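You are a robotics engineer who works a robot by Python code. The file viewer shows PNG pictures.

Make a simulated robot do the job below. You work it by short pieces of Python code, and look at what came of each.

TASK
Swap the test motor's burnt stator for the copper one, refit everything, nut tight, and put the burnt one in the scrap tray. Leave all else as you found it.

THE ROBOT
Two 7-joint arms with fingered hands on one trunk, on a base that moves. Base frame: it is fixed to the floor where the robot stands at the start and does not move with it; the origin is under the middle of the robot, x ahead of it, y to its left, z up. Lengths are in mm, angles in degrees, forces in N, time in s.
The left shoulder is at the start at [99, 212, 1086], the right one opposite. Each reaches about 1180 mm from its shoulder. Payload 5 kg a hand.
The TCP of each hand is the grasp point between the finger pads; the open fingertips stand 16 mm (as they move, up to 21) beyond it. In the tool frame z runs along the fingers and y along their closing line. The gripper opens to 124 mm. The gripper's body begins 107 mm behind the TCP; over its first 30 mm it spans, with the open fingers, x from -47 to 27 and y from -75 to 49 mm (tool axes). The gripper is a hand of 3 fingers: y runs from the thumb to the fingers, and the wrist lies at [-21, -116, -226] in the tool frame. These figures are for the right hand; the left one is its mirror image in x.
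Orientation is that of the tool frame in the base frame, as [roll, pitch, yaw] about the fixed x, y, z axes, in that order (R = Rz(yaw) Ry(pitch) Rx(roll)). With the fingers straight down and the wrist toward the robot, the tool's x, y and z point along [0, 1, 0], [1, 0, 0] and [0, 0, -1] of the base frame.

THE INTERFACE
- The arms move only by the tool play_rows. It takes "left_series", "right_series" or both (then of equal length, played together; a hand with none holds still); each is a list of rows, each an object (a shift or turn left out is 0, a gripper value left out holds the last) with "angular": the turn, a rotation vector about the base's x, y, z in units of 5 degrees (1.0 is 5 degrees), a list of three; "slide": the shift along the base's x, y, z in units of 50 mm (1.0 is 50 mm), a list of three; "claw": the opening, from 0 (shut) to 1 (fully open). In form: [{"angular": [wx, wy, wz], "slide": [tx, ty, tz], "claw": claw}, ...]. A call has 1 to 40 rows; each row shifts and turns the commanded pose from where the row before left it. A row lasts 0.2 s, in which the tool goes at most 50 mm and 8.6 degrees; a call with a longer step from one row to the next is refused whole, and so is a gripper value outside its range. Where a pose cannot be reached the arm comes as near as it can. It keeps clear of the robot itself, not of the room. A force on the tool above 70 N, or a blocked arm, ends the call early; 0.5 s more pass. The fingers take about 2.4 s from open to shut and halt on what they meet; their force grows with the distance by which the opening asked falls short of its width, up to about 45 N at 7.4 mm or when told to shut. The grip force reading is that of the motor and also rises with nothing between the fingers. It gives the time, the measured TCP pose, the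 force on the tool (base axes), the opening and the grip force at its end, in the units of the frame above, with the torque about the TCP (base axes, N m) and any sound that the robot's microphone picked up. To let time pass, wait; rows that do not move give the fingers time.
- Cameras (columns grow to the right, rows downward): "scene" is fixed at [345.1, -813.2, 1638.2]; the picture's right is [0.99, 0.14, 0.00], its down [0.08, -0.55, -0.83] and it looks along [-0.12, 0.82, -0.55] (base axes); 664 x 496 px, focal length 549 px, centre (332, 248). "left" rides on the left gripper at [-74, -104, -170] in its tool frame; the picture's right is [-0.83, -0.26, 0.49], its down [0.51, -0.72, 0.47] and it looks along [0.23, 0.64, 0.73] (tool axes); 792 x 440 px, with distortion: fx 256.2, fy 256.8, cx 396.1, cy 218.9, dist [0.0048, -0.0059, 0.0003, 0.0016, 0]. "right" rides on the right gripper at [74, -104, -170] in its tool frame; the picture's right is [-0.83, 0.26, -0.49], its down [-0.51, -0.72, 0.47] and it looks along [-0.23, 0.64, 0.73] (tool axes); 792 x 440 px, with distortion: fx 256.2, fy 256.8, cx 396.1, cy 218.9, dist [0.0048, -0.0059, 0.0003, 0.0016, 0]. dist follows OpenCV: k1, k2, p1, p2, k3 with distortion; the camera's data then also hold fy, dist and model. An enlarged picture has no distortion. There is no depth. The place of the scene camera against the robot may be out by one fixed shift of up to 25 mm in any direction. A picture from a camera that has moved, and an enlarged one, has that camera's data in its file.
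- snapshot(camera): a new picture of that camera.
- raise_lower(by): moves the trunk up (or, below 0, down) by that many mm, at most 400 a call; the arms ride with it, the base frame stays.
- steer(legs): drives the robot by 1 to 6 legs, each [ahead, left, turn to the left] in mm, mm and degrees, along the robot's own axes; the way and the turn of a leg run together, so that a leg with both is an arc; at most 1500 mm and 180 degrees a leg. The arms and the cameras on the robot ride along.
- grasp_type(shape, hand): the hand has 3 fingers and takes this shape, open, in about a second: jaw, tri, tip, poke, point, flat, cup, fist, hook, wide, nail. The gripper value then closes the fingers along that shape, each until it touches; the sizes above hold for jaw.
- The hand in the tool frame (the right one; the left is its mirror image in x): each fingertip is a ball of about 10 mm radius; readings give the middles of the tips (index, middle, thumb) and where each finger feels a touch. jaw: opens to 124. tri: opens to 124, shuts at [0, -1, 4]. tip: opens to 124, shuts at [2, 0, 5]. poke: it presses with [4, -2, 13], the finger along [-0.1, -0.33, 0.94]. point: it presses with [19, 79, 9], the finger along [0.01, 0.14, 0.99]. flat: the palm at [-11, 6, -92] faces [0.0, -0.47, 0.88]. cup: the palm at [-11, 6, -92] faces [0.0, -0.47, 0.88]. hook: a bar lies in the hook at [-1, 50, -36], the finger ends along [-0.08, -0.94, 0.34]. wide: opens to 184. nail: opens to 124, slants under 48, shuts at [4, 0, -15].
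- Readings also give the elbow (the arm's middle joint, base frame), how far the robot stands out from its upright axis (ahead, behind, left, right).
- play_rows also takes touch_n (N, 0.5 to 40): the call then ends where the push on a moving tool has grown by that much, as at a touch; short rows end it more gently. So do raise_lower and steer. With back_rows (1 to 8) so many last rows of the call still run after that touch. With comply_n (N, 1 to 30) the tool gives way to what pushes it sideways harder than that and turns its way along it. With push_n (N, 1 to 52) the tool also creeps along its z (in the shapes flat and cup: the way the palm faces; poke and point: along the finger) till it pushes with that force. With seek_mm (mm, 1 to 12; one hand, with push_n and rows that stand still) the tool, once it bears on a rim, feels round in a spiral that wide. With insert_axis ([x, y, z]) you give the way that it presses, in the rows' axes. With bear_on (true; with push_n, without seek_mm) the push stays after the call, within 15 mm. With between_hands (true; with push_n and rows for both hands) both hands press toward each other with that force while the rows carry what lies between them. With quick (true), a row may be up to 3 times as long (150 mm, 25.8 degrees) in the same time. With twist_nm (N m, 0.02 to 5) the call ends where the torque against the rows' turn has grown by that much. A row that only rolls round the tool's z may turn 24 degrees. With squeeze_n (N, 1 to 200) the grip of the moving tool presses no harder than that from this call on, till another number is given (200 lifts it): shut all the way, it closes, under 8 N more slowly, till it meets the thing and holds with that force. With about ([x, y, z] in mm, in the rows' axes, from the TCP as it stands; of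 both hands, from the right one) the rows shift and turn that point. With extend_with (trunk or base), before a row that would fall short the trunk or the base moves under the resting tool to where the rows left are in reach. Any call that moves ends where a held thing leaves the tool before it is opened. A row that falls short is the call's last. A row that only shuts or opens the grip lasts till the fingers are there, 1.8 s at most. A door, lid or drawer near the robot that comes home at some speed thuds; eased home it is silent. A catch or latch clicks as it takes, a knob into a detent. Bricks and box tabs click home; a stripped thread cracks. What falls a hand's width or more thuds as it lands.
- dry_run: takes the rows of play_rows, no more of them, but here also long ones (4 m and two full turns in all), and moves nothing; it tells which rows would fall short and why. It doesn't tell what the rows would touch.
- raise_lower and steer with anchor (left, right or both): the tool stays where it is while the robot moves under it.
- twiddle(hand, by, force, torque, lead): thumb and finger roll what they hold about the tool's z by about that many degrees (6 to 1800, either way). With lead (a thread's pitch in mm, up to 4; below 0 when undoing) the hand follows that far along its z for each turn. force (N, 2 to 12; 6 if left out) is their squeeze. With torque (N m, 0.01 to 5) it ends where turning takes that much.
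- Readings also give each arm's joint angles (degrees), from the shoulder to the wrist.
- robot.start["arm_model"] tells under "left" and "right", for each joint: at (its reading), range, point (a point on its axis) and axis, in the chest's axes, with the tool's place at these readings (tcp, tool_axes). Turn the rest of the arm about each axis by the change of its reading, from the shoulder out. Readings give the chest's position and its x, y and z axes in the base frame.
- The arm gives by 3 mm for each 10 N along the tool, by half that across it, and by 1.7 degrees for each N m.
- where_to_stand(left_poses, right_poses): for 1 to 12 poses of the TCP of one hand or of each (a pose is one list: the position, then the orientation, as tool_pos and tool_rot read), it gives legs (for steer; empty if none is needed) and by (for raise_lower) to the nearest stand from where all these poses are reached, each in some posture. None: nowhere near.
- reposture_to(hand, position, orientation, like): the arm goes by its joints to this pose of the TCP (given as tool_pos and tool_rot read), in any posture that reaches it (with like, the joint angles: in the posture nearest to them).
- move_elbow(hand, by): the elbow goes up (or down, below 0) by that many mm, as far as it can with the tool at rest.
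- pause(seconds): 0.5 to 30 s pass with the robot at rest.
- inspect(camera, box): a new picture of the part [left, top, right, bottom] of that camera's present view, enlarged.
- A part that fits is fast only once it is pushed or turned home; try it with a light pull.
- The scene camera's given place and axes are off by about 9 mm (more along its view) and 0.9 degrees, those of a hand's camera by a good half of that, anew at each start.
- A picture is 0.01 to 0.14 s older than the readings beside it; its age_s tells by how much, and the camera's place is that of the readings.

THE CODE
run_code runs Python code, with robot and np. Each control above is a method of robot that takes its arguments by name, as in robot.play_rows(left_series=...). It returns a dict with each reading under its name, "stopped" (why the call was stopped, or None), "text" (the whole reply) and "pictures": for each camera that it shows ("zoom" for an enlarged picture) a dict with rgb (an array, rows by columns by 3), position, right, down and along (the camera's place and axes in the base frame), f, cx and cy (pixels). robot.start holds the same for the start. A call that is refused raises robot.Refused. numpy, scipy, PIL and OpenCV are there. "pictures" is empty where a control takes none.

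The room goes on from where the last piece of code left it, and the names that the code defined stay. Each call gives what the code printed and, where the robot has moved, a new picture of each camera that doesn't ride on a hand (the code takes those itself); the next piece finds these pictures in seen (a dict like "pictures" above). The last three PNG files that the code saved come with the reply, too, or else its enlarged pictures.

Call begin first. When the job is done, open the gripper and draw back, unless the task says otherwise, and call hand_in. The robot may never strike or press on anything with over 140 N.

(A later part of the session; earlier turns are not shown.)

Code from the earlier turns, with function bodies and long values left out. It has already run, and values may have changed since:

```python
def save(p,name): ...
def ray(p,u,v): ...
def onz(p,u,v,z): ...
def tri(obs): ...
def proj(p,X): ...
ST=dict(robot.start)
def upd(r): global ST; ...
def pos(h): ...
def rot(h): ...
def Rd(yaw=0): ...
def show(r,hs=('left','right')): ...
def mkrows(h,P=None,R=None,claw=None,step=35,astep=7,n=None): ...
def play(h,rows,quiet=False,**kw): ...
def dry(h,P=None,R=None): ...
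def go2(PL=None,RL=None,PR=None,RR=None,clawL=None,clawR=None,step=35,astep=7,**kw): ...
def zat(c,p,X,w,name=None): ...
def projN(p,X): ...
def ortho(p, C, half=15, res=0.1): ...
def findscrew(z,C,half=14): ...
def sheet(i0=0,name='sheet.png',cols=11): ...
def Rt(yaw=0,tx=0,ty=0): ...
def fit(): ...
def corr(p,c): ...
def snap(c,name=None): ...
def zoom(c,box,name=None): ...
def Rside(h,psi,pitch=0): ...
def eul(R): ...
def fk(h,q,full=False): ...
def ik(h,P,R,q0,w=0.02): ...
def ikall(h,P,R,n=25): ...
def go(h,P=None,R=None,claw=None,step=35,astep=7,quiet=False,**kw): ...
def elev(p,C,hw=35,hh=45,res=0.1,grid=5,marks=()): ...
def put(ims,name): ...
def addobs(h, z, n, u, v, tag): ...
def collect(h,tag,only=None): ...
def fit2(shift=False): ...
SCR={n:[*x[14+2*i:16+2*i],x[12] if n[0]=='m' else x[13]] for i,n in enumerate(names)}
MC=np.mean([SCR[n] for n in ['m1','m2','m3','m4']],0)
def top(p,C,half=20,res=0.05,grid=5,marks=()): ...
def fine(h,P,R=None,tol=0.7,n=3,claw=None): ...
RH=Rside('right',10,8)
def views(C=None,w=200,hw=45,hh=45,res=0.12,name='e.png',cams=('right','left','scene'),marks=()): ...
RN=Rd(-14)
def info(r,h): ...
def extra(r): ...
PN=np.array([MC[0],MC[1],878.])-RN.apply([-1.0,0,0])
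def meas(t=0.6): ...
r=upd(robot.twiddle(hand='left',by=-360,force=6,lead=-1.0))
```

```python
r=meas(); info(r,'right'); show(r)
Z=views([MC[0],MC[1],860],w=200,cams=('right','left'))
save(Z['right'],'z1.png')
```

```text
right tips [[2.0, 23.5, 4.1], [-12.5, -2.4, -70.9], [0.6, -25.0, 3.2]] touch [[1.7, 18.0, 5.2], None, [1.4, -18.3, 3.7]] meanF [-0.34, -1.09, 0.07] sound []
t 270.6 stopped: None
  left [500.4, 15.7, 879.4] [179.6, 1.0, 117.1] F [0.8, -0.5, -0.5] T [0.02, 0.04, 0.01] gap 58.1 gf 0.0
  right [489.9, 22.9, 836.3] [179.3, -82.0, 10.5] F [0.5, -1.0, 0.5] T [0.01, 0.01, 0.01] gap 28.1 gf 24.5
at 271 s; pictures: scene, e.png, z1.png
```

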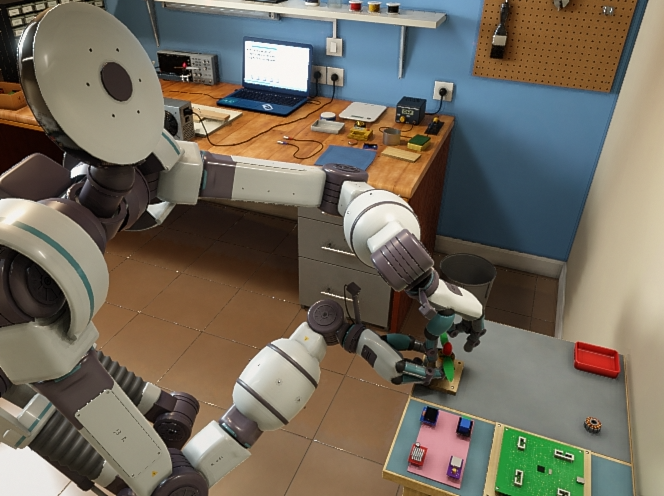

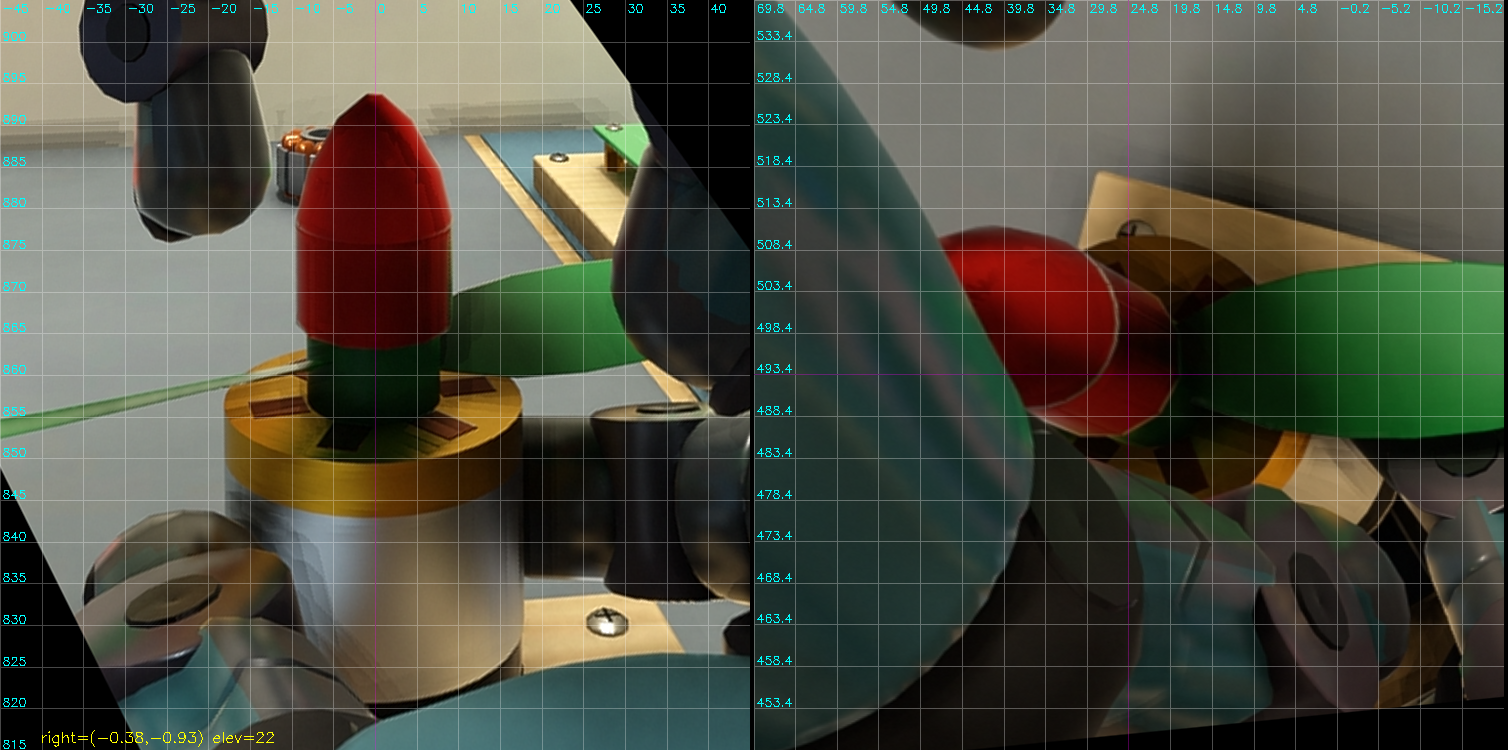

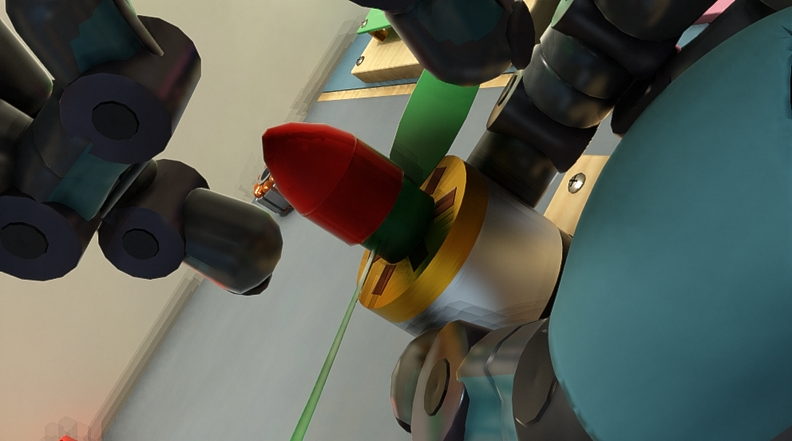

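```python
AX=np.array([493.4,24.9]); OFF=np.array([-1.2,0.0,0])
def tcp_for(yaw,z,ax=None,off=None):
    ax=AX if ax is None else ax; off=OFF if off is None else off
    return np.array([ax[0],ax[1],z])-Rd(yaw).apply(off)
def turnrows(y0,y1,dz=0,astep=6):
    n=int(np.ceil(abs(y1-y0)/astep)); ys=np.linspace(y0,y1,n+1); rows=[]
    for a,b in zip(ys[:-1],ys[1:]):
        d=tcp_for(b,dz/n)-tcp_for(a,0)
        rows.append({'slide':list(map(float,d/50)),'angular':[0,0,float((b-a)/5)]})
    return rows
def line(r,tag=''):
    print(tag,r['stopped'],np.array(r['left_tool_pos']),np.array(r['left_tool_rot']),'F',np.array(r.get('left_mean force',r['left_contact_force'])),'Tz',r['left_torque'][2],'gap',r['left_finger_gap'],'gf',r['left_grasp_force'],'RF',np.array(r.get('right_mean force',r['right_contact_force'])),'RTz',r['right_torque'][2])
def finq(h,P,R,tol=0.7,n=3):
    for i in range(n):
        e=np.array(P)-pos(h); a=np.degrees((R*rot(h).inv()).magnitude())
        if np.linalg.norm(e)<tol and a<0.5: break
        play(h,mkrows(h,P,R,step=15,astep=4)+[{},{}],quiet=True)
def nuttip(z):
    # height of the red nut's tip in a right-camera picture
    C=np.array([AX[0],AX[1],895.]); im=elev(z,C,12,20,0.05,grid=1000).astype(int)
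    m=(im[...,0]>1.8*im[...,1])&(im[...,0]>1.8*im[...,2])&(im[...,0]>25)
    m=m[:,240-60:240+60]; k=np.where(m.sum(1)>8)[0]
    return 895+20-k[0]*0.05 if len(k) else None
print('tip',nuttip(Z['right']))
go('left',[500,16,905],step=10,quiet=True)
go('left',tcp_for(-45,905),Rd(-45),claw=0.3,quiet=True)
go('left',tcp_for(-45,880),Rd(-45),step=8,touch_n=3,quiet=True); finq('left',tcp_for(-45,880),Rd(-45)); line(ST,'at')
r=play('left',[{'claw':0.0},{},{},{}],squeeze_n=15,quiet=True); line(r,'grip'); info(r,'left')
for a in (-45,-15,15):
    r=play('left',turnrows(a,a+30,0.1)+[{},{},{}],twist_nm=0.3,quiet=True); line(r,'turn'); info(r,'left')
    if r['stopped']: break
Z=views([MC[0],MC[1],870],w=200,cams=('right','left')); print('tip',nuttip(Z['right']))
```

```text
tip 893.65
at None [492.3  24.  879.9] [179.9  -0.2  45.1] F [-0.01 -0.05  0.03] Tz -0.01 gap 36.3 gf 0.1 RF [ 0.24  0.16 -0.47] RTz -0.01
grip None [494.6  24.9 878.9] [179.9  -0.2  45. ] F [ 0.15 -0.34  0.14] Tz 0.04 gap 13.4 gf 14.3 RF [-0.01 -0.09  0.06] RTz 0.02
left tips [[-1.8, 16.2, 5.2], [13.6, -4.1, -67.7], [0.0, -15.9, 2.8]] touch [[-1.8, 10.4, 4.7], None, [0.0, -8.5, 1.7]] meanF [0.15, -0.34, 0.14] sound []
turn None [493.4  24.1 880.4] [-179.9    0.2   74.7] F [ 1.85 -3.17  0.12] Tz -0.18 gap 11.8 gf 14.8 RF [0.19 0.13 0.71] RTz 0.01
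left tips [[-3.0, 15.8, 4.9], [13.1, -2.4, -70.4], [3.0, -16.1, 3.0]] touch [[-1.1, 9.0, 4.5], None, [0.8, -8.6, 2.7]] meanF [1.85, -3.17, 0.12] sound []
turn None [493.2  26.6 879.9] [-180.     0.2  104.7] F [-0.24  1.48  0.09] Tz -0.05 gap 10.9 gf 15.1 RF [-0.26 -0.31  0.62] RTz -0.05
left tips [[-1.6, 16.4, 5.5], [13.1, -2.4, -70.4], [-4.1, -16.0, 4.0]] touch [[-2.9, 9.8, 5.1], None, [-2.8, -7.7, 3.3]] meanF [-0.24, 1.48, 0.09] sound []
turn None [492.7  24.1 879.9] [-180.    -0.1  134.9] F [ 2.01 -0.26  0.2 ] Tz 0.01 gap 10.5 gf 14.6 RF [-0.03  0.15 -0.16] RTz 0.01
left tips [[-1.6, 16.4, 5.5], [13.1, -2.4, -70.4], [-3.4, -15.6, 3.3]] touch [[-2.7, 10.4, 5.2], None, [-2.2, -8.5, 3.0]] meanF [2.01, -0.26, 0.2] sound []
tip 893.85
at 286 s; pictures: scene, e.png
```

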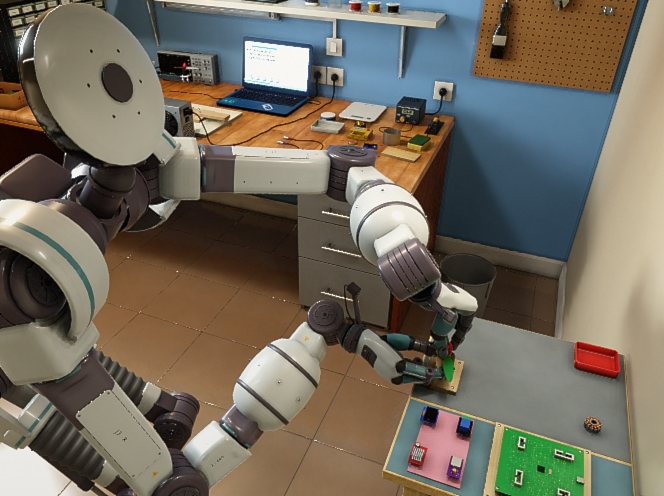

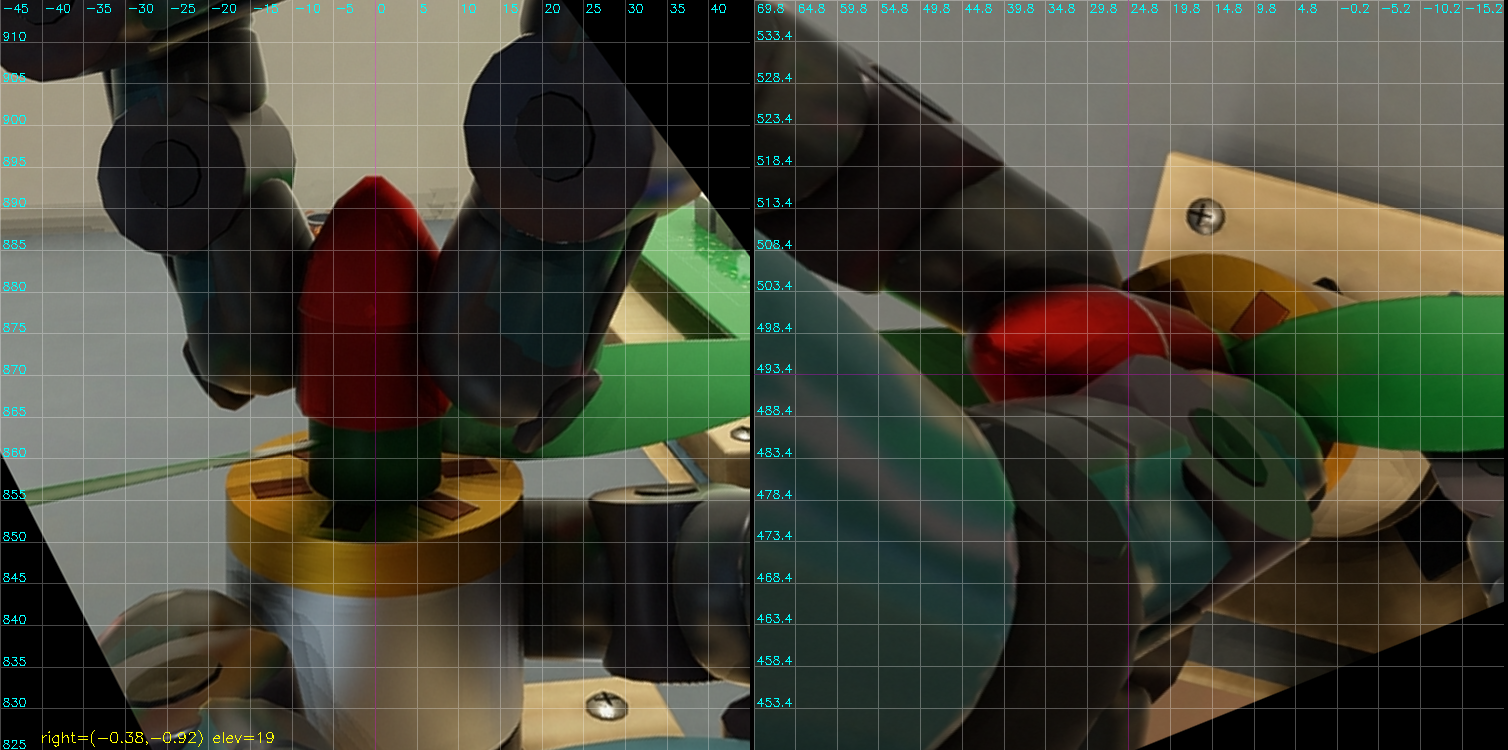

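```python
PR=snap('right'); u,v=proj(PR,[AX[0],AX[1],872]); BOX=[int(u-54),int(v-30),int(u+54),int(v+30)]
ZREF=zoom('right',BOX)
def fixedview(hw=16,hh=24,res=0.06,cz=874):
    z=zoom('right',BOX); q=dict(ZREF); q['rgb']=z['rgb']
    return q,elev(q,[AX[0],AX[1],cz],hw,hh,res)
def stroke(y0,y1,z,sq=15,dz=0.3,tw=0.3,openc=0.24):
    play('left',[{'claw':openc},{}],quiet=True)
    cur=ST['left_tool_rot'][2]-90
    if abs(cur-y0)>2: play('left',turnrows(cur,y0,z-pos('left')[2],astep=8),quiet=True)
    finq('left',tcp_for(y0,z),Rd(y0),tol=1.0)
    r=play('left',[{'claw':0.0},{}],squeeze_n=sq,quiet=True)
    r=play('left',turnrows(y0,y1,dz,astep=6)+[{},{},{}],twist_nm=tw,quiet=True); line(r,'turned')
    return r
ims=[fixedview()[1]]
for i in range(4):
    r=stroke(-45,45,879.5)
    q,im=fixedview(); print('tip',nuttip(q))
    if i in(1,3): ims.append(im)
    if r['stopped']: break
put(ims,'e.png')
```

```text
turned None [493.4  25.6 877.4] [179.6   0.1 135.2] F [ 3.14 -4.22 -0.27] Tz -0.04 gap 12.2 gf 14.8 RF [-0.1  -0.08 -0.15] RTz 0.02
tip 894.4
turned None [493.2  26.  879.9] [-179.9   -0.2  134.9] F [ 3.14  1.22 -0.37] Tz 0.01 gap 13.2 gf 15.4 RF [ 0.19 -0.62  0.63] RTz 0.03
tip 894.35
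turned None [493.7  25.5 879.3] [179.8   0.3 135.2] F [2.61 1.11 0.45] Tz -0.01 gap 10.9 gf 15.0 RF [ 0.22 -0.99  0.94] RTz -0.05
tip 894.5
turned None [493.5  25.  879.8] [179.7   0.2 135.1] F [ 4.85 -0.48  0.2 ] Tz -0.04 gap 11.6 gf 14.5 RF [0.17 0.26 1.73] RTz 0.01
tip 894.8
at 335 s; pictures: scene, e.png
```

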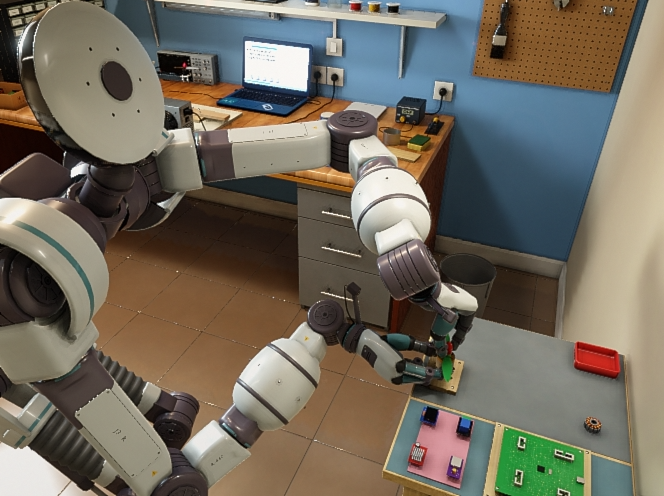

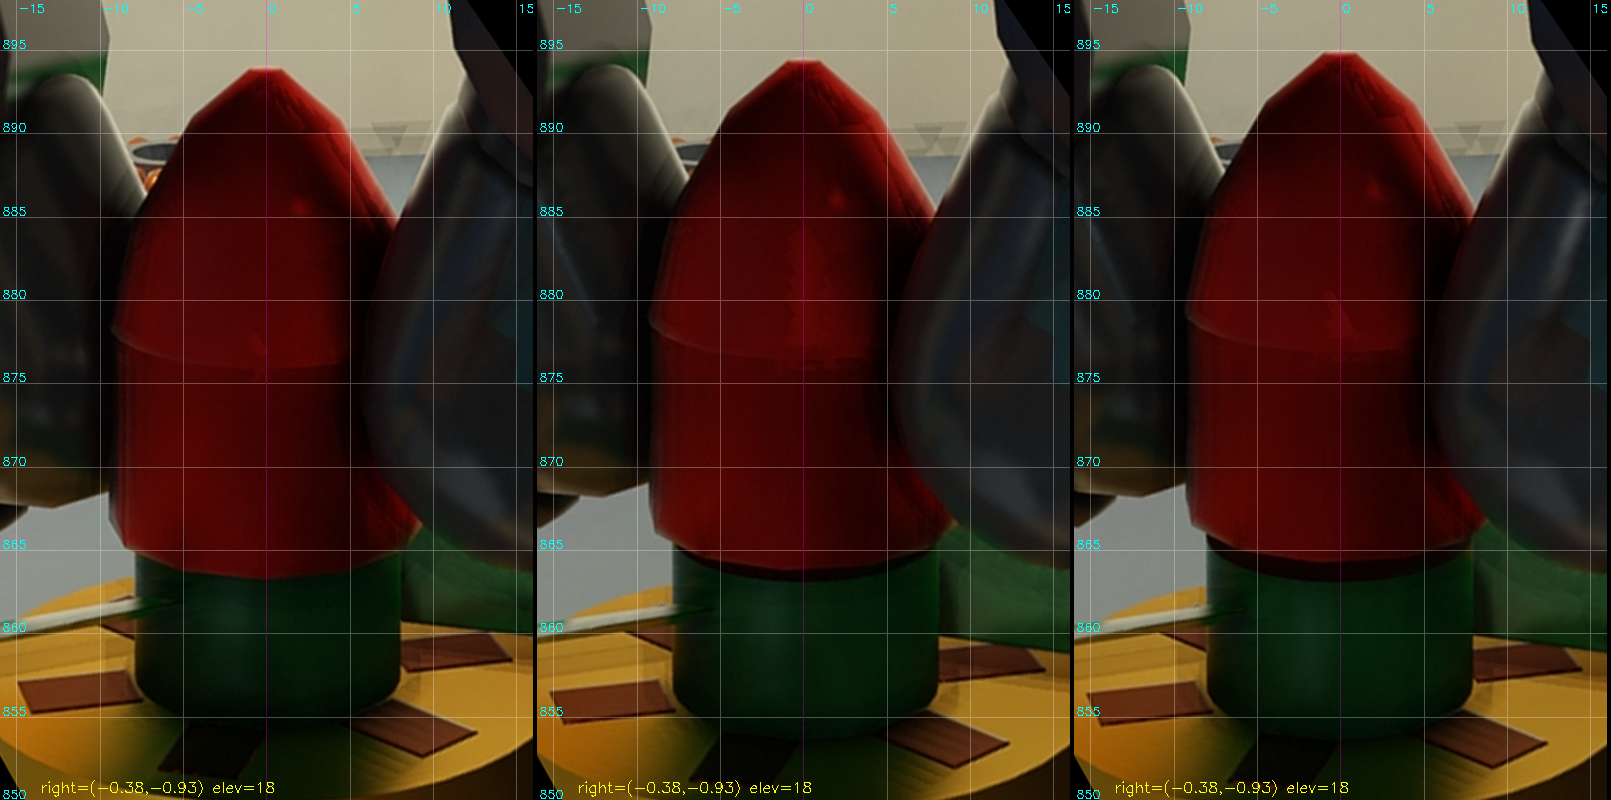

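```python
def pulltest(d=2.0):
    r=play('left',[{'slide':[0,0,d/2/50]},{'slide':[0,0,d/2/50]},{},{},{},{}],quiet=True)
    q,im=fixedview(cz=878); t=nuttip(q)
    print('   pull: Fz',r['left_mean force'][2],'RFz',r['right_mean force'][2],'tip',t,'z',r['left_tool_pos'][2])
    return r['left_mean force'][2],t,im
TIP=894.8; ims=[]; nstroke=5
for i in range(8):
    f,t,im=pulltest(); ims.append(im)
    if t>TIP+1.0 or f>-1.0: print('maybe free'); break
    r=stroke(-45,45,879.0+TIP-893.6,dz=0.25); nstroke+=1
    q,im=fixedview(); TIP=nuttip(q); print('tip',TIP)
    if r['stopped']: break
put([ims[0],ims[len(ims)//2],ims[-1]],'e.png')
```

```text
pull: Fz -2.1 RFz 1.87 tip 894.6 z 880.0
turned None [492.   24.8 880.2] [-179.9    0.3  135.2] F [ 4.77 -1.73 -0.04] Tz -0.02 gap 16.7 gf 15.1 RF [-0.21 -0.25  1.22] RTz -0.02
tip 895.05
   pull: Fz -1.43 RFz 1.51 tip 895.05 z 880.4
turned None [493.5  25.7 882.7] [179.9   0.1 135.1] F [2.8  0.56 0.63] Tz -0.04 gap 14.2 gf 14.9 RF [-0.07 -1.36  0.52] RTz -0.03
tip 895.35
   pull: Fz -3.05 RFz 0.56 tip 895.4 z 883.1
turned None [494.6  24.4 881. ] [179.6   0.3 135.2] F [4.3  0.47 0.13] Tz -0.03 gap 10.4 gf 15.0 RF [-0.15 -1.27  0.54] RTz -0.02
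tip 895.6
   pull: Fz -3.47 RFz 0.35 tip 895.6 z 881.3
turned None [492.2  26.  879.2] [179.9  -0.3 135.2] F [ 0.6 -4.1  0.3] Tz -0.04 gap 13.8 gf 14.4 RF [ 0.64 -0.82  0.41] RTz -0.03
tip 895.65
   pull: Fz -3.46 RFz 0.36 tip 895.7 z 879.6
turned None [493.1  24.  881.1] [179.8   0.  134.9] F [ 3.76 -0.77 -0.04] Tz -0.02 gap 13.9 gf 15.0 RF [ 0.29 -0.47  0.16] RTz 0.03
tip 896.2
   pull: Fz -3.41 RFz -0.06 tip 896.35 z 881.4
turned None [494.2  25.2 880.6] [179.6   0.2 135.5] F [ 2.   -1.58  0.18] Tz -0.06 gap 14.9 gf 15.1 RF [-0.23 -0.01  0.18] RTz 0.01
tip 896.3
   pull: Fz -3.14 RFz -0.21 tip 896.4 z 881.0
turned None [493.2  25.5 883.9] [179.8   0.6 135.1] F [ 3.97 -2.77  0.12] Tz -0.04 gap 12.7 gf 14.6 RF [ 0.18 -1.23  0.58] RTz 0.01
tip 896.55
   pull: Fz -1.63 RFz 0.91 tip 896.5 z 884.1
turned None [493.5  25.9 882.2] [179.8  -0.2 134.9] F [0.16 1.14 0.23] Tz -0.02 gap 10.0 gf 14.4 RF [ 0.22 -1.28 -0.16] RTz 0.02
tip 896.9
at 452 s; pictures: scene, e.png
```

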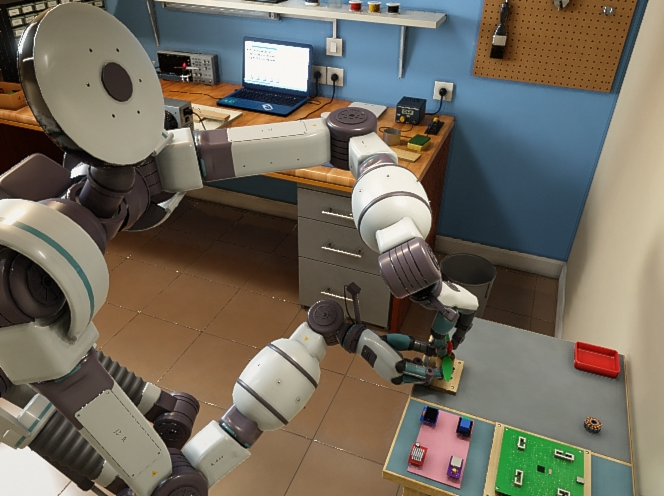

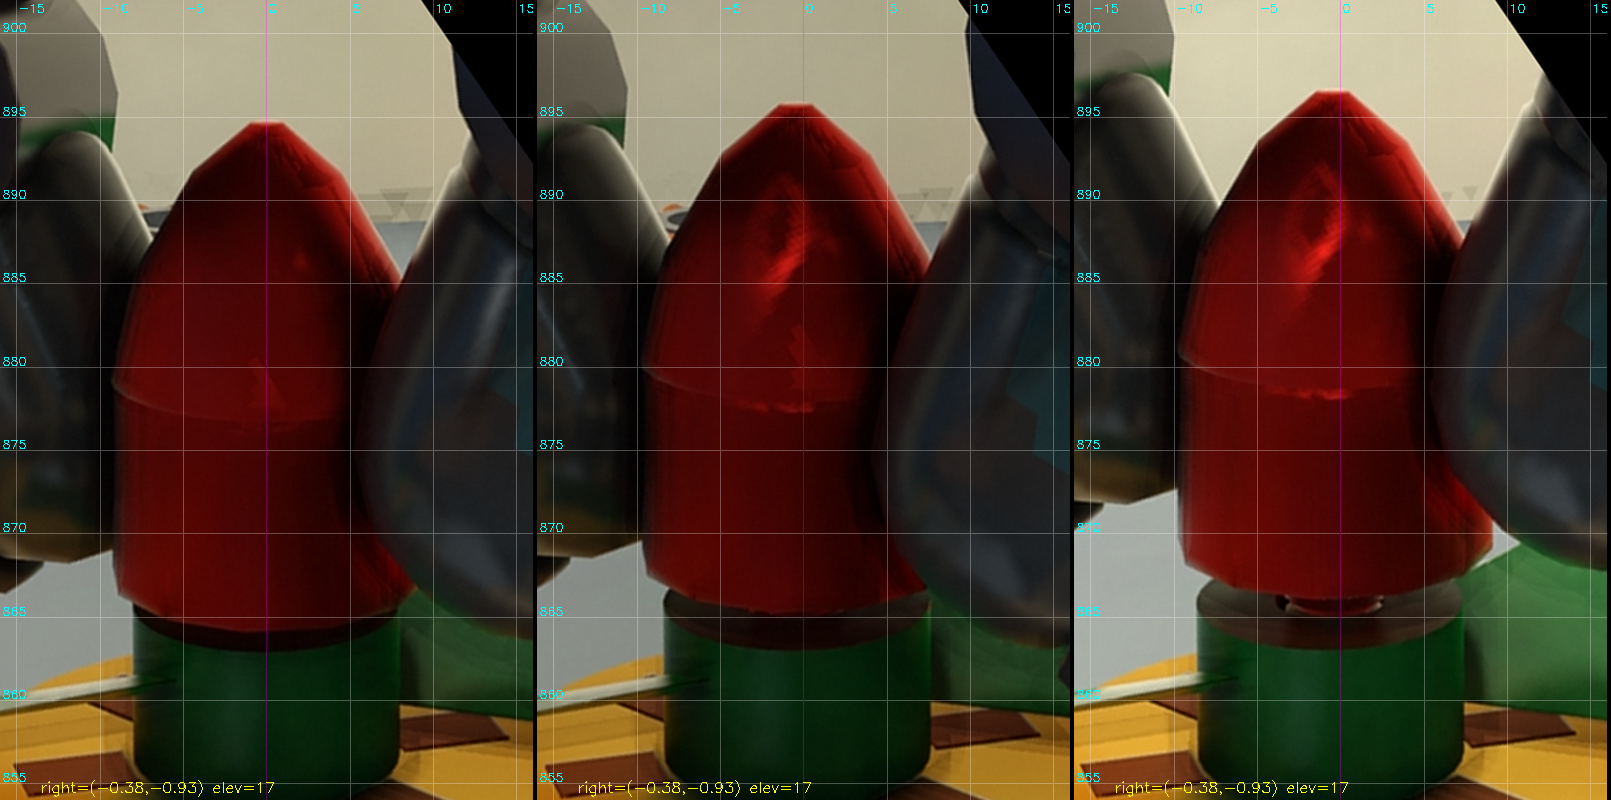

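```python
ims=[]
for i in range(10):
    f,t,im=pulltest(); ims.append(im)
    if t>TIP+1.0 or f>-0.8: print('maybe free'); break
    r=stroke(-45,45,878.5+TIP-893.6,dz=0.25); nstroke+=1
    q,im=fixedview(); t=nuttip(q); print('tip',t,nstroke)
    if r['stopped'] or abs(t-TIP)>1.0: ims.append(im); break
    TIP=t
put([ims[0],ims[len(ims)//2],ims[-1]],'e.png')
```

```text
pull: Fz -3.83 RFz -0.18 tip 896.9 z 882.4
turned None [494.7  26.6 879.8] [-179.9   -0.2  134.8] F [2.1  0.65 0.15] Tz 0.0 gap 12.1 gf 14.8 RF [ 0.55 -1.84  0.15] RTz 0.0
tip 897.2 14
   pull: Fz -4.1 RFz 0.04 tip 897.2 z 880.1
turned None [494.3  26.  880.2] [179.8   0.1 135. ] F [-0.65 -0.61 -0.16] Tz -0.04 gap 13.7 gf 14.5 RF [ 0.68 -1.33  0.22] RTz 0.0
tip 897.2 15
   pull: Fz -5.31 RFz 0.09 tip 897.4 z 882.1
turned None [493.2  26.  882. ] [-179.9   -0.1  135.3] F [ 3.92 -1.89  0.23] Tz -0.04 gap 12.5 gf 14.9 RF [ 0.14 -0.66  0.22] RTz -0.01
tip 897.75 16
   pull: Fz -1.75 RFz -0.01 tip 897.8 z 882.1
turned None [492.1  26.3 883.1] [-179.8    0.3  135.1] F [ 2.21 -1.24  0.62] Tz -0.02 gap 11.7 gf 15.8 RF [ 0.41 -1.13  0.06] RTz 0.02
tip 898.15 17
   pull: Fz 0.06 RFz 0.25 tip 899.1 z 882.8
maybe free
at 508 s; pictures: scene, e.png
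```

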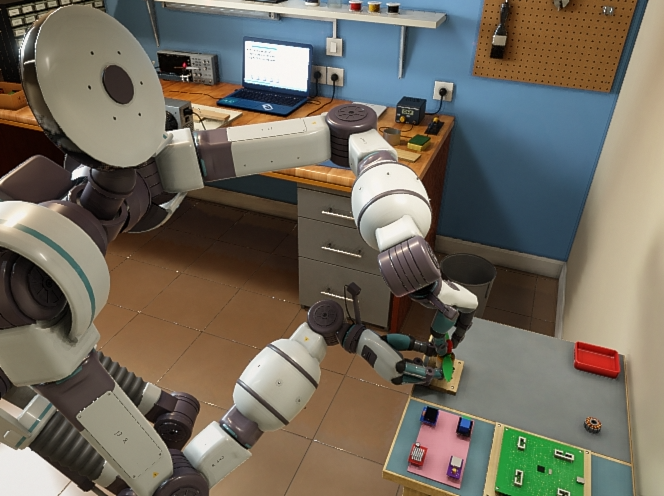

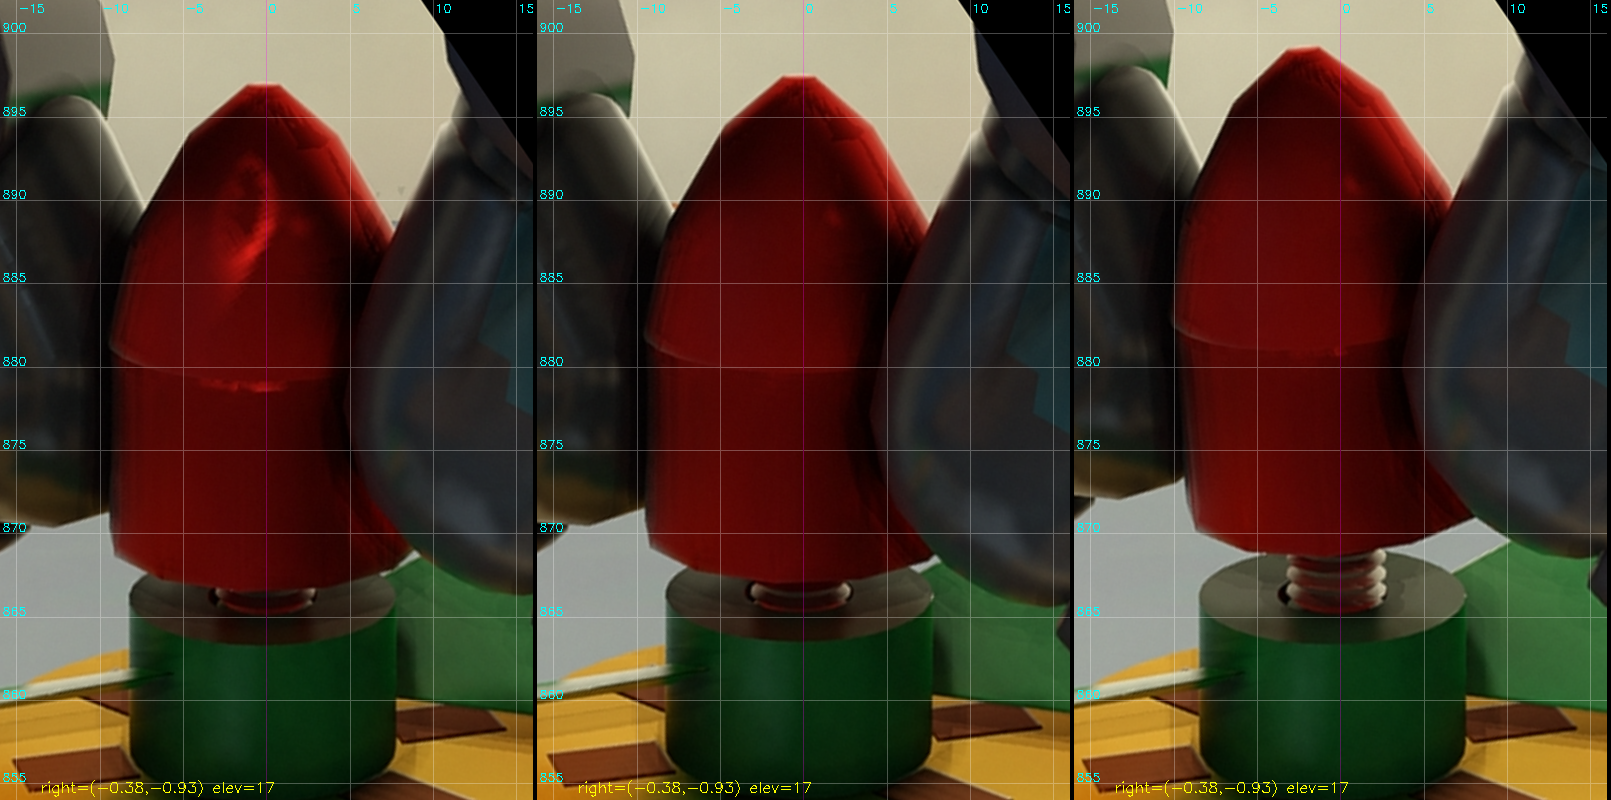

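```python
r=play('left',[{'slide':[0,0,3/50]}]*7+[{},{}],touch_n=4,quiet=True); line(r); info(r,'left')
Z=views([AX[0],AX[1],885],w=170,hw=30,hh=45,res=0.1,cams=('right','left'))
```

```text
None [492.8  26.8 906. ] [-179.8    0.2  135.2] F [ 0.13 -0.2   0.41] Tz 0.01 gap 11.7 gf 14.9 RF [ 0.42 -2.1   0.43] RTz -0.01
left tips [[-2.3, 16.0, 5.0], [11.5, -2.1, -71.5], [0.5, -16.6, 3.4]] touch [[-1.6, 9.1, 3.6], None, [-0.8, -8.9, 1.8]] meanF [0.13, -0.2, 0.41] sound []
at 510 s; pictures: scene, e.png
```

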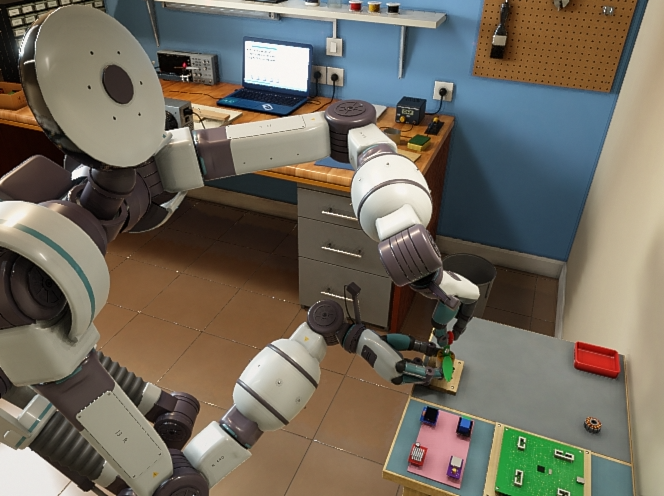

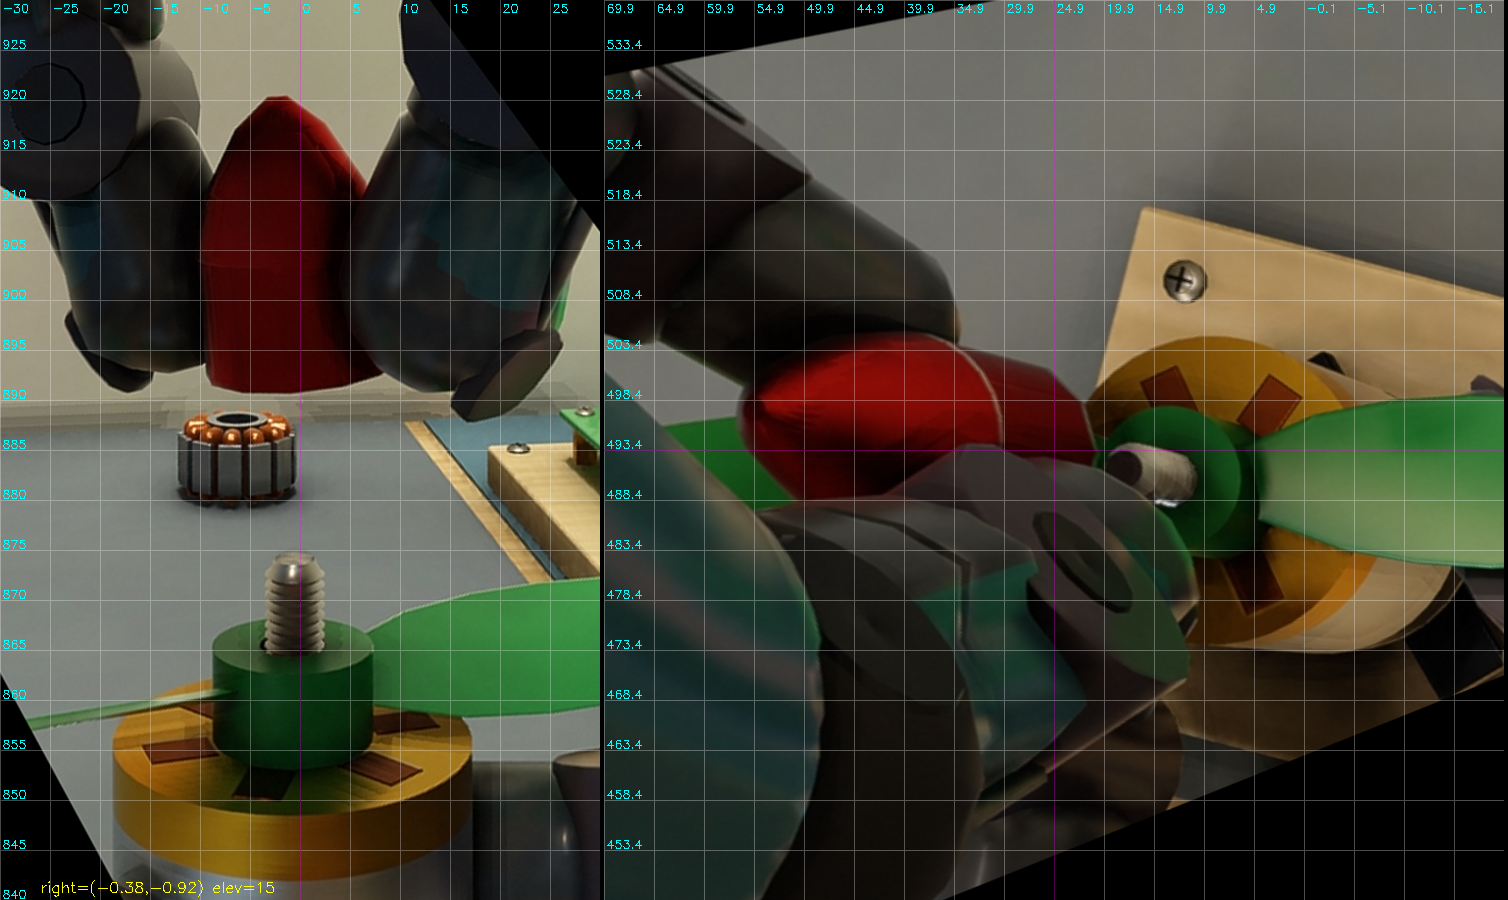

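```python
go('left',[493,26,925],step=10,quiet=True)
NUT=np.array([570,150.]); YN=0
go('left',tcp_for(YN,925,NUT),Rd(YN),step=20,astep=5,quiet=True)
go('left',tcp_for(YN,830,NUT),Rd(YN),step=20,quiet=True); finq('left',tcp_for(YN,826,NUT),Rd(YN)); line(ST)
r=play('left',[{'slide':[0,0,-1.5/50]}]*14,touch_n=2,quiet=True); line(r); info(r,'left')
r=meas(); line(r)
Z=views([NUT[0],NUT[1],815],w=150,hw=35,hh=35,res=0.1,cams=('right','left'))
```

```text
None [570.1 152.3 827.6] [179.8   0.1  90. ] F [ 0.06 -0.04 -0.04] Tz -0.01 gap 11.7 gf 14.7 RF [ 0.03 -2.1  -0.86] RTz -0.02
 stopped in row 9 (left hand): the force on the tool changed by as much as was asked; the commanded pose now lies on the row's line, as far along as the tool got [570.4 150.8 816.9] [179.8   0.1  90. ] F [0.7 0.3 1.1] Tz -0.02 gap 11.7 gf 15.1 RF [ 1.2 -1.6  0. ] RTz 0.02
left tips [[-2.3, 14.7, 5.0], [11.5, -2.1, -71.5], [0.5, -16.6, 3.4]] touch [[-2.2, 9.3, 4.7], None, [-1.5, -9.0, 1.8]] meanF None sound []
 None [571.  151.3 818. ] [179.8   0.1  90. ] F [-0.08  0.2   0.36] Tz 0.02 gap 11.7 gf 14.8 RF [ 0.6  -2.12 -0.26] RTz 0.0
at 521 s; pictures: scene, e.png
```

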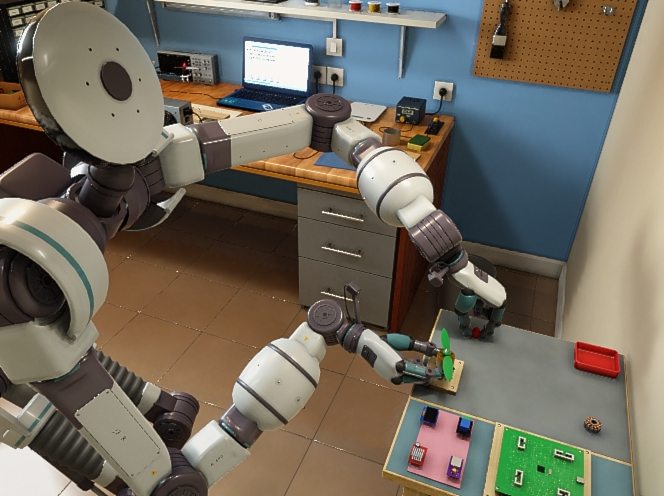

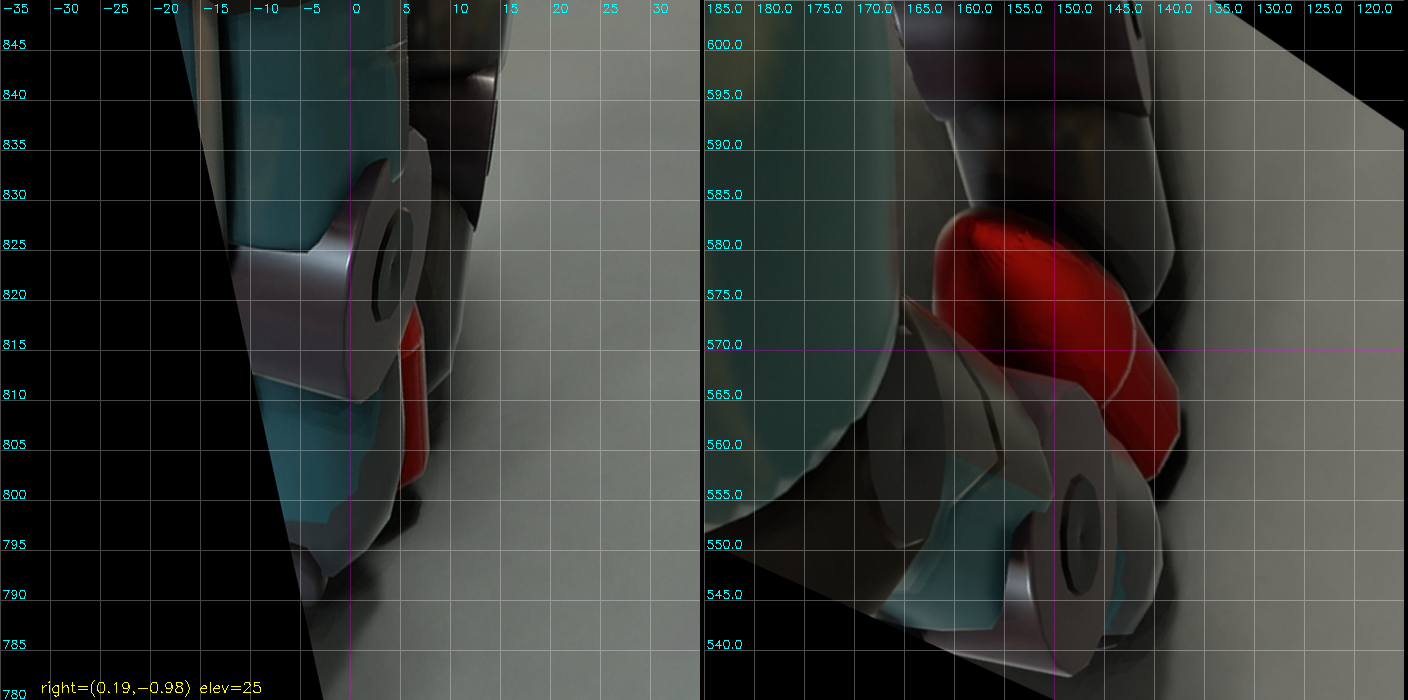

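```python
r=play('left',[{'slide':[0,0,-1.0/50]},{},{},{}],quiet=True); line(r)
r=play('left',[{'claw':0.13},{'claw':0.15},{'claw':0.17},{'claw':0.19},{'claw':0.22},{'claw':0.25},{}],quiet=True); line(r); extra(r)
r=play('left',[{'slide':[0,0,8/50]}]*6,quiet=True); line(r)
Z=views([NUT[0],NUT[1],812],w=150,hw=25,hh=25,res=0.08,cams=('right','left'))
```

```text
None [569.8 151.9 818.9] [179.7   0.1  90. ] F [0.72 0.14 2.05] Tz 0.0 gap 9.9 gf 15.2 RF [ 0.32 -2.36  0.26] RTz 0.0
 None [569.9 150.5 816.7] [179.8   0.1  90. ] F [-0.32  0.19  1.96] Tz -0.01 gap 27.1 gf 4.8 RF [ 0.29 -2.   -0.35] RTz 0.0
   > left joints allow a turn about the tool's z of: [200.0, -130.0]
   > stops so far: 1
 stopped in row 3 (left hand): the held thing left the tool; the commanded pose is now the measured one [571.2 150.  823.6] [179.9   0.1  90. ] F [-0.3  0.2 -0.8] Tz -0.01 gap 28.8 gf 0.1 RF [-0.4 -1.5 -0.6] RTz -0.01
at 525 s; pictures: scene, e.png
```

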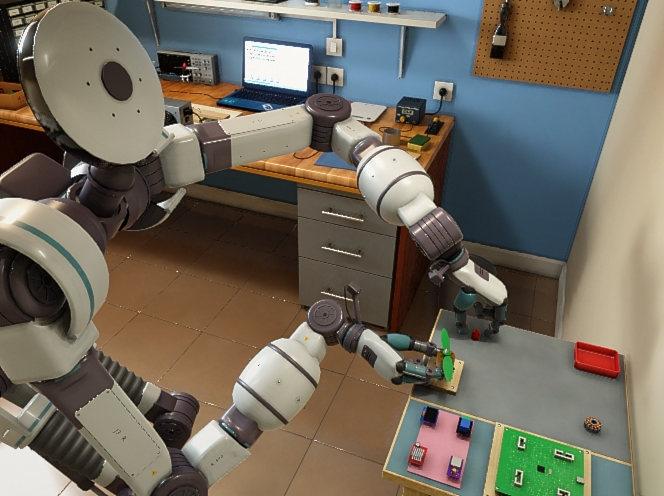

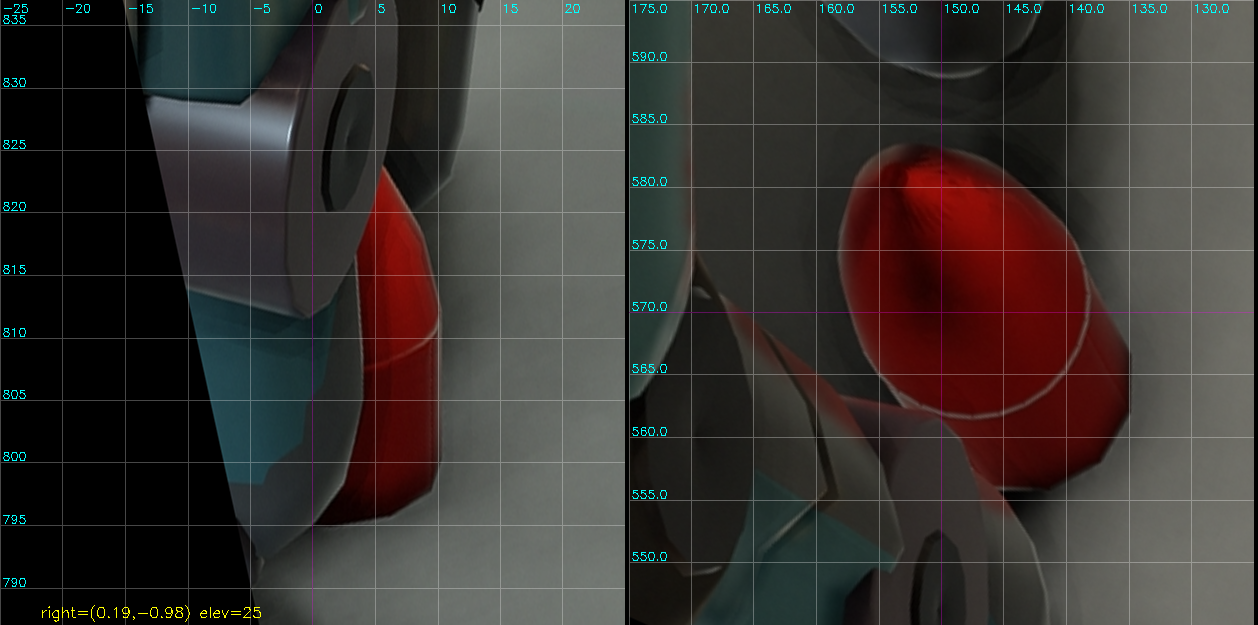

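```python
play('left',[{'claw':0.3},{}],quiet=True)
go('left',[571,150,880],step=12,quiet=True)
Z=views([571,148,812],w=150,hw=25,hh=25,res=0.08,cams=('left',),name='z1.png')
go('left',[540,80,930],Rd(20),quiet=True); go('left',[AX[0],AX[1],920],Rd(60),quiet=True)
r=upd(robot.grasp_type(shape='nail',hand='left'))
ims=[]
for c in (0.38,0.21,0.12):
    r=play('left',[{'claw':c},{},{},{},{},{}],quiet=True); print(r['left_finger_gap'],r['left_fingertips'],r['left_tool_pos'])
    p=snap('right'); z=zat('right',p,[AX[0],AX[1],915],230); ims.append(elev(z,pos('left'),42,35,0.16))
put(ims,'e.png')
```

```text
48.5 [[-3.2, 34.3, -14.5], [12.4, -5.8, -56.8], [-3.1, -33.5, -16.1]] [491.5, 24.1, 918.9]
26.7 [[-5.1, 22.6, -15.3], [12.4, -5.8, -56.8], [-3.5, -24.0, -15.5]] [491.5, 24.1, 918.9]
15.6 [[-5.4, 18.2, -15.4], [12.4, -5.8, -56.8], [-3.4, -18.4, -16.2]] [491.5, 24.1, 918.9]
at 539 s; pictures: scene, z1.png, e.png
```

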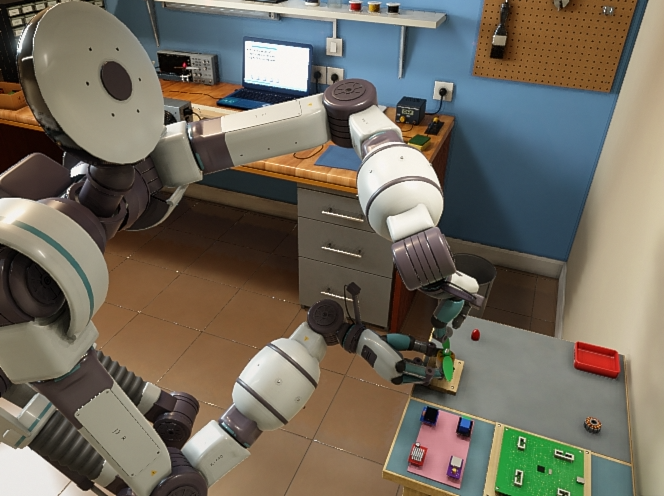

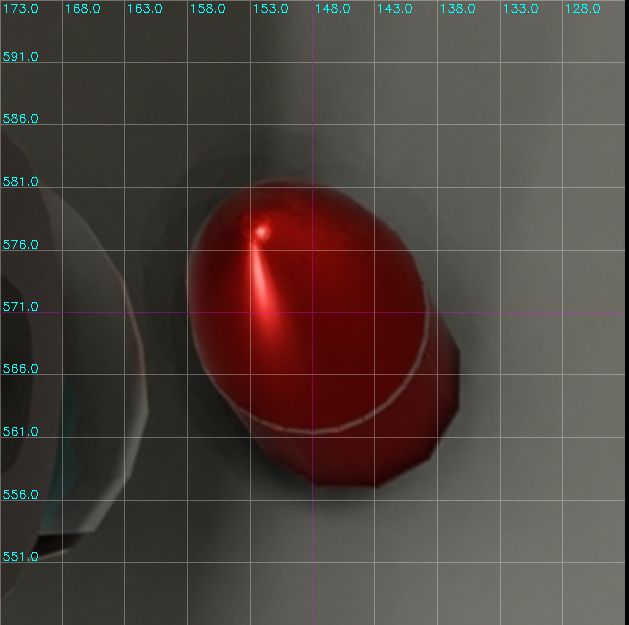

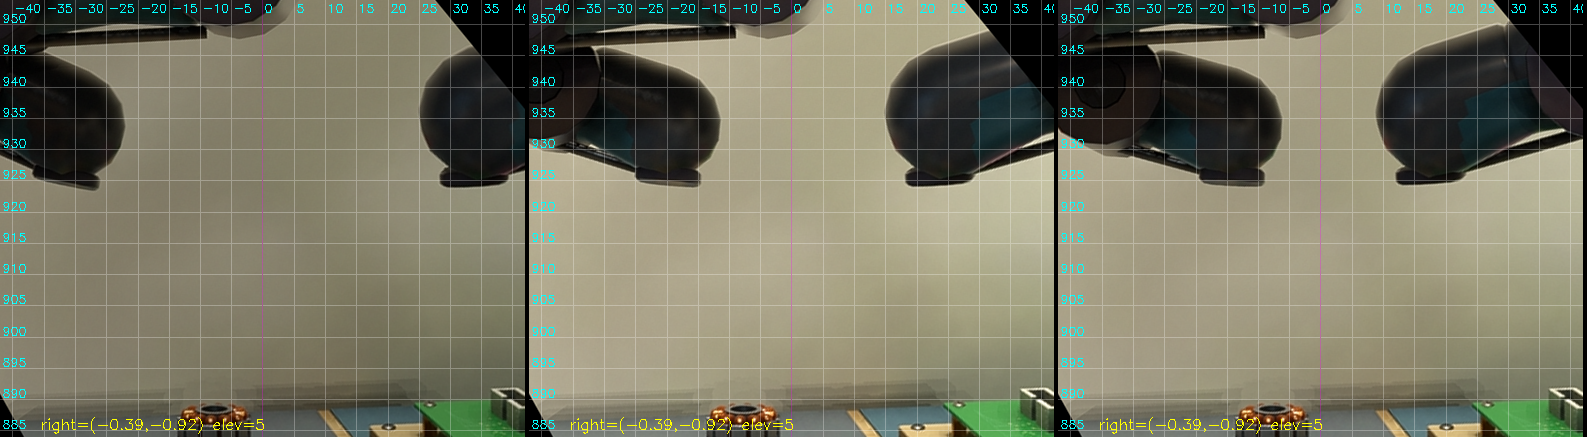

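```python
play('left',[{'claw':0.19},{}],quiet=True)
r=play('right',[{'claw':0.35},{'claw':0.45},{},{}])
go('right',pos('right')-RH.apply([0,0,65]),step=10); 
go('left',[540,90,930],Rd(5),quiet=True)
upd(robot.pause(seconds=0.5))
S=snap('scene'); ZS=zat('scene',S,[470,24.5,800],110,'z3.png')
Z=views([AX[0],AX[1],850],w=170,hw=35,hh=35,res=0.1,cams=('right','left'))
print({n:proj(ZS,SCR[n]) for n in SCR})
```

```text
t 541.9 stopped: None
  right [489.7, 23.6, 836.4] [179.3, -82.0, 10.5] F [0.9, 0.2, 0.3] T [0.02, 0.0, 0.01] gap 55.9 gf 0.3
t 543.8 stopped: None
  right [426.3, 12.2, 845.5] [179.9, -81.9, 10.0] F [0.1, -0.4, -1.1] T [-0.01, 0.01, 0.04] gap 55.9 gf 0.1
{'m1': array([355.3 , 141.78]), 'm2': array([309.32, 282.46]), 'm3': array([465.15, 327.15]), 'm4': array([504.3 , 182.08]), 'p1': array([749.31, 552.04]), 'p2': array([680.99, 970.99]), 'p3': array([1284.65,  712.32])}
at 546 s; pictures: scene, z3.png, e.png
```

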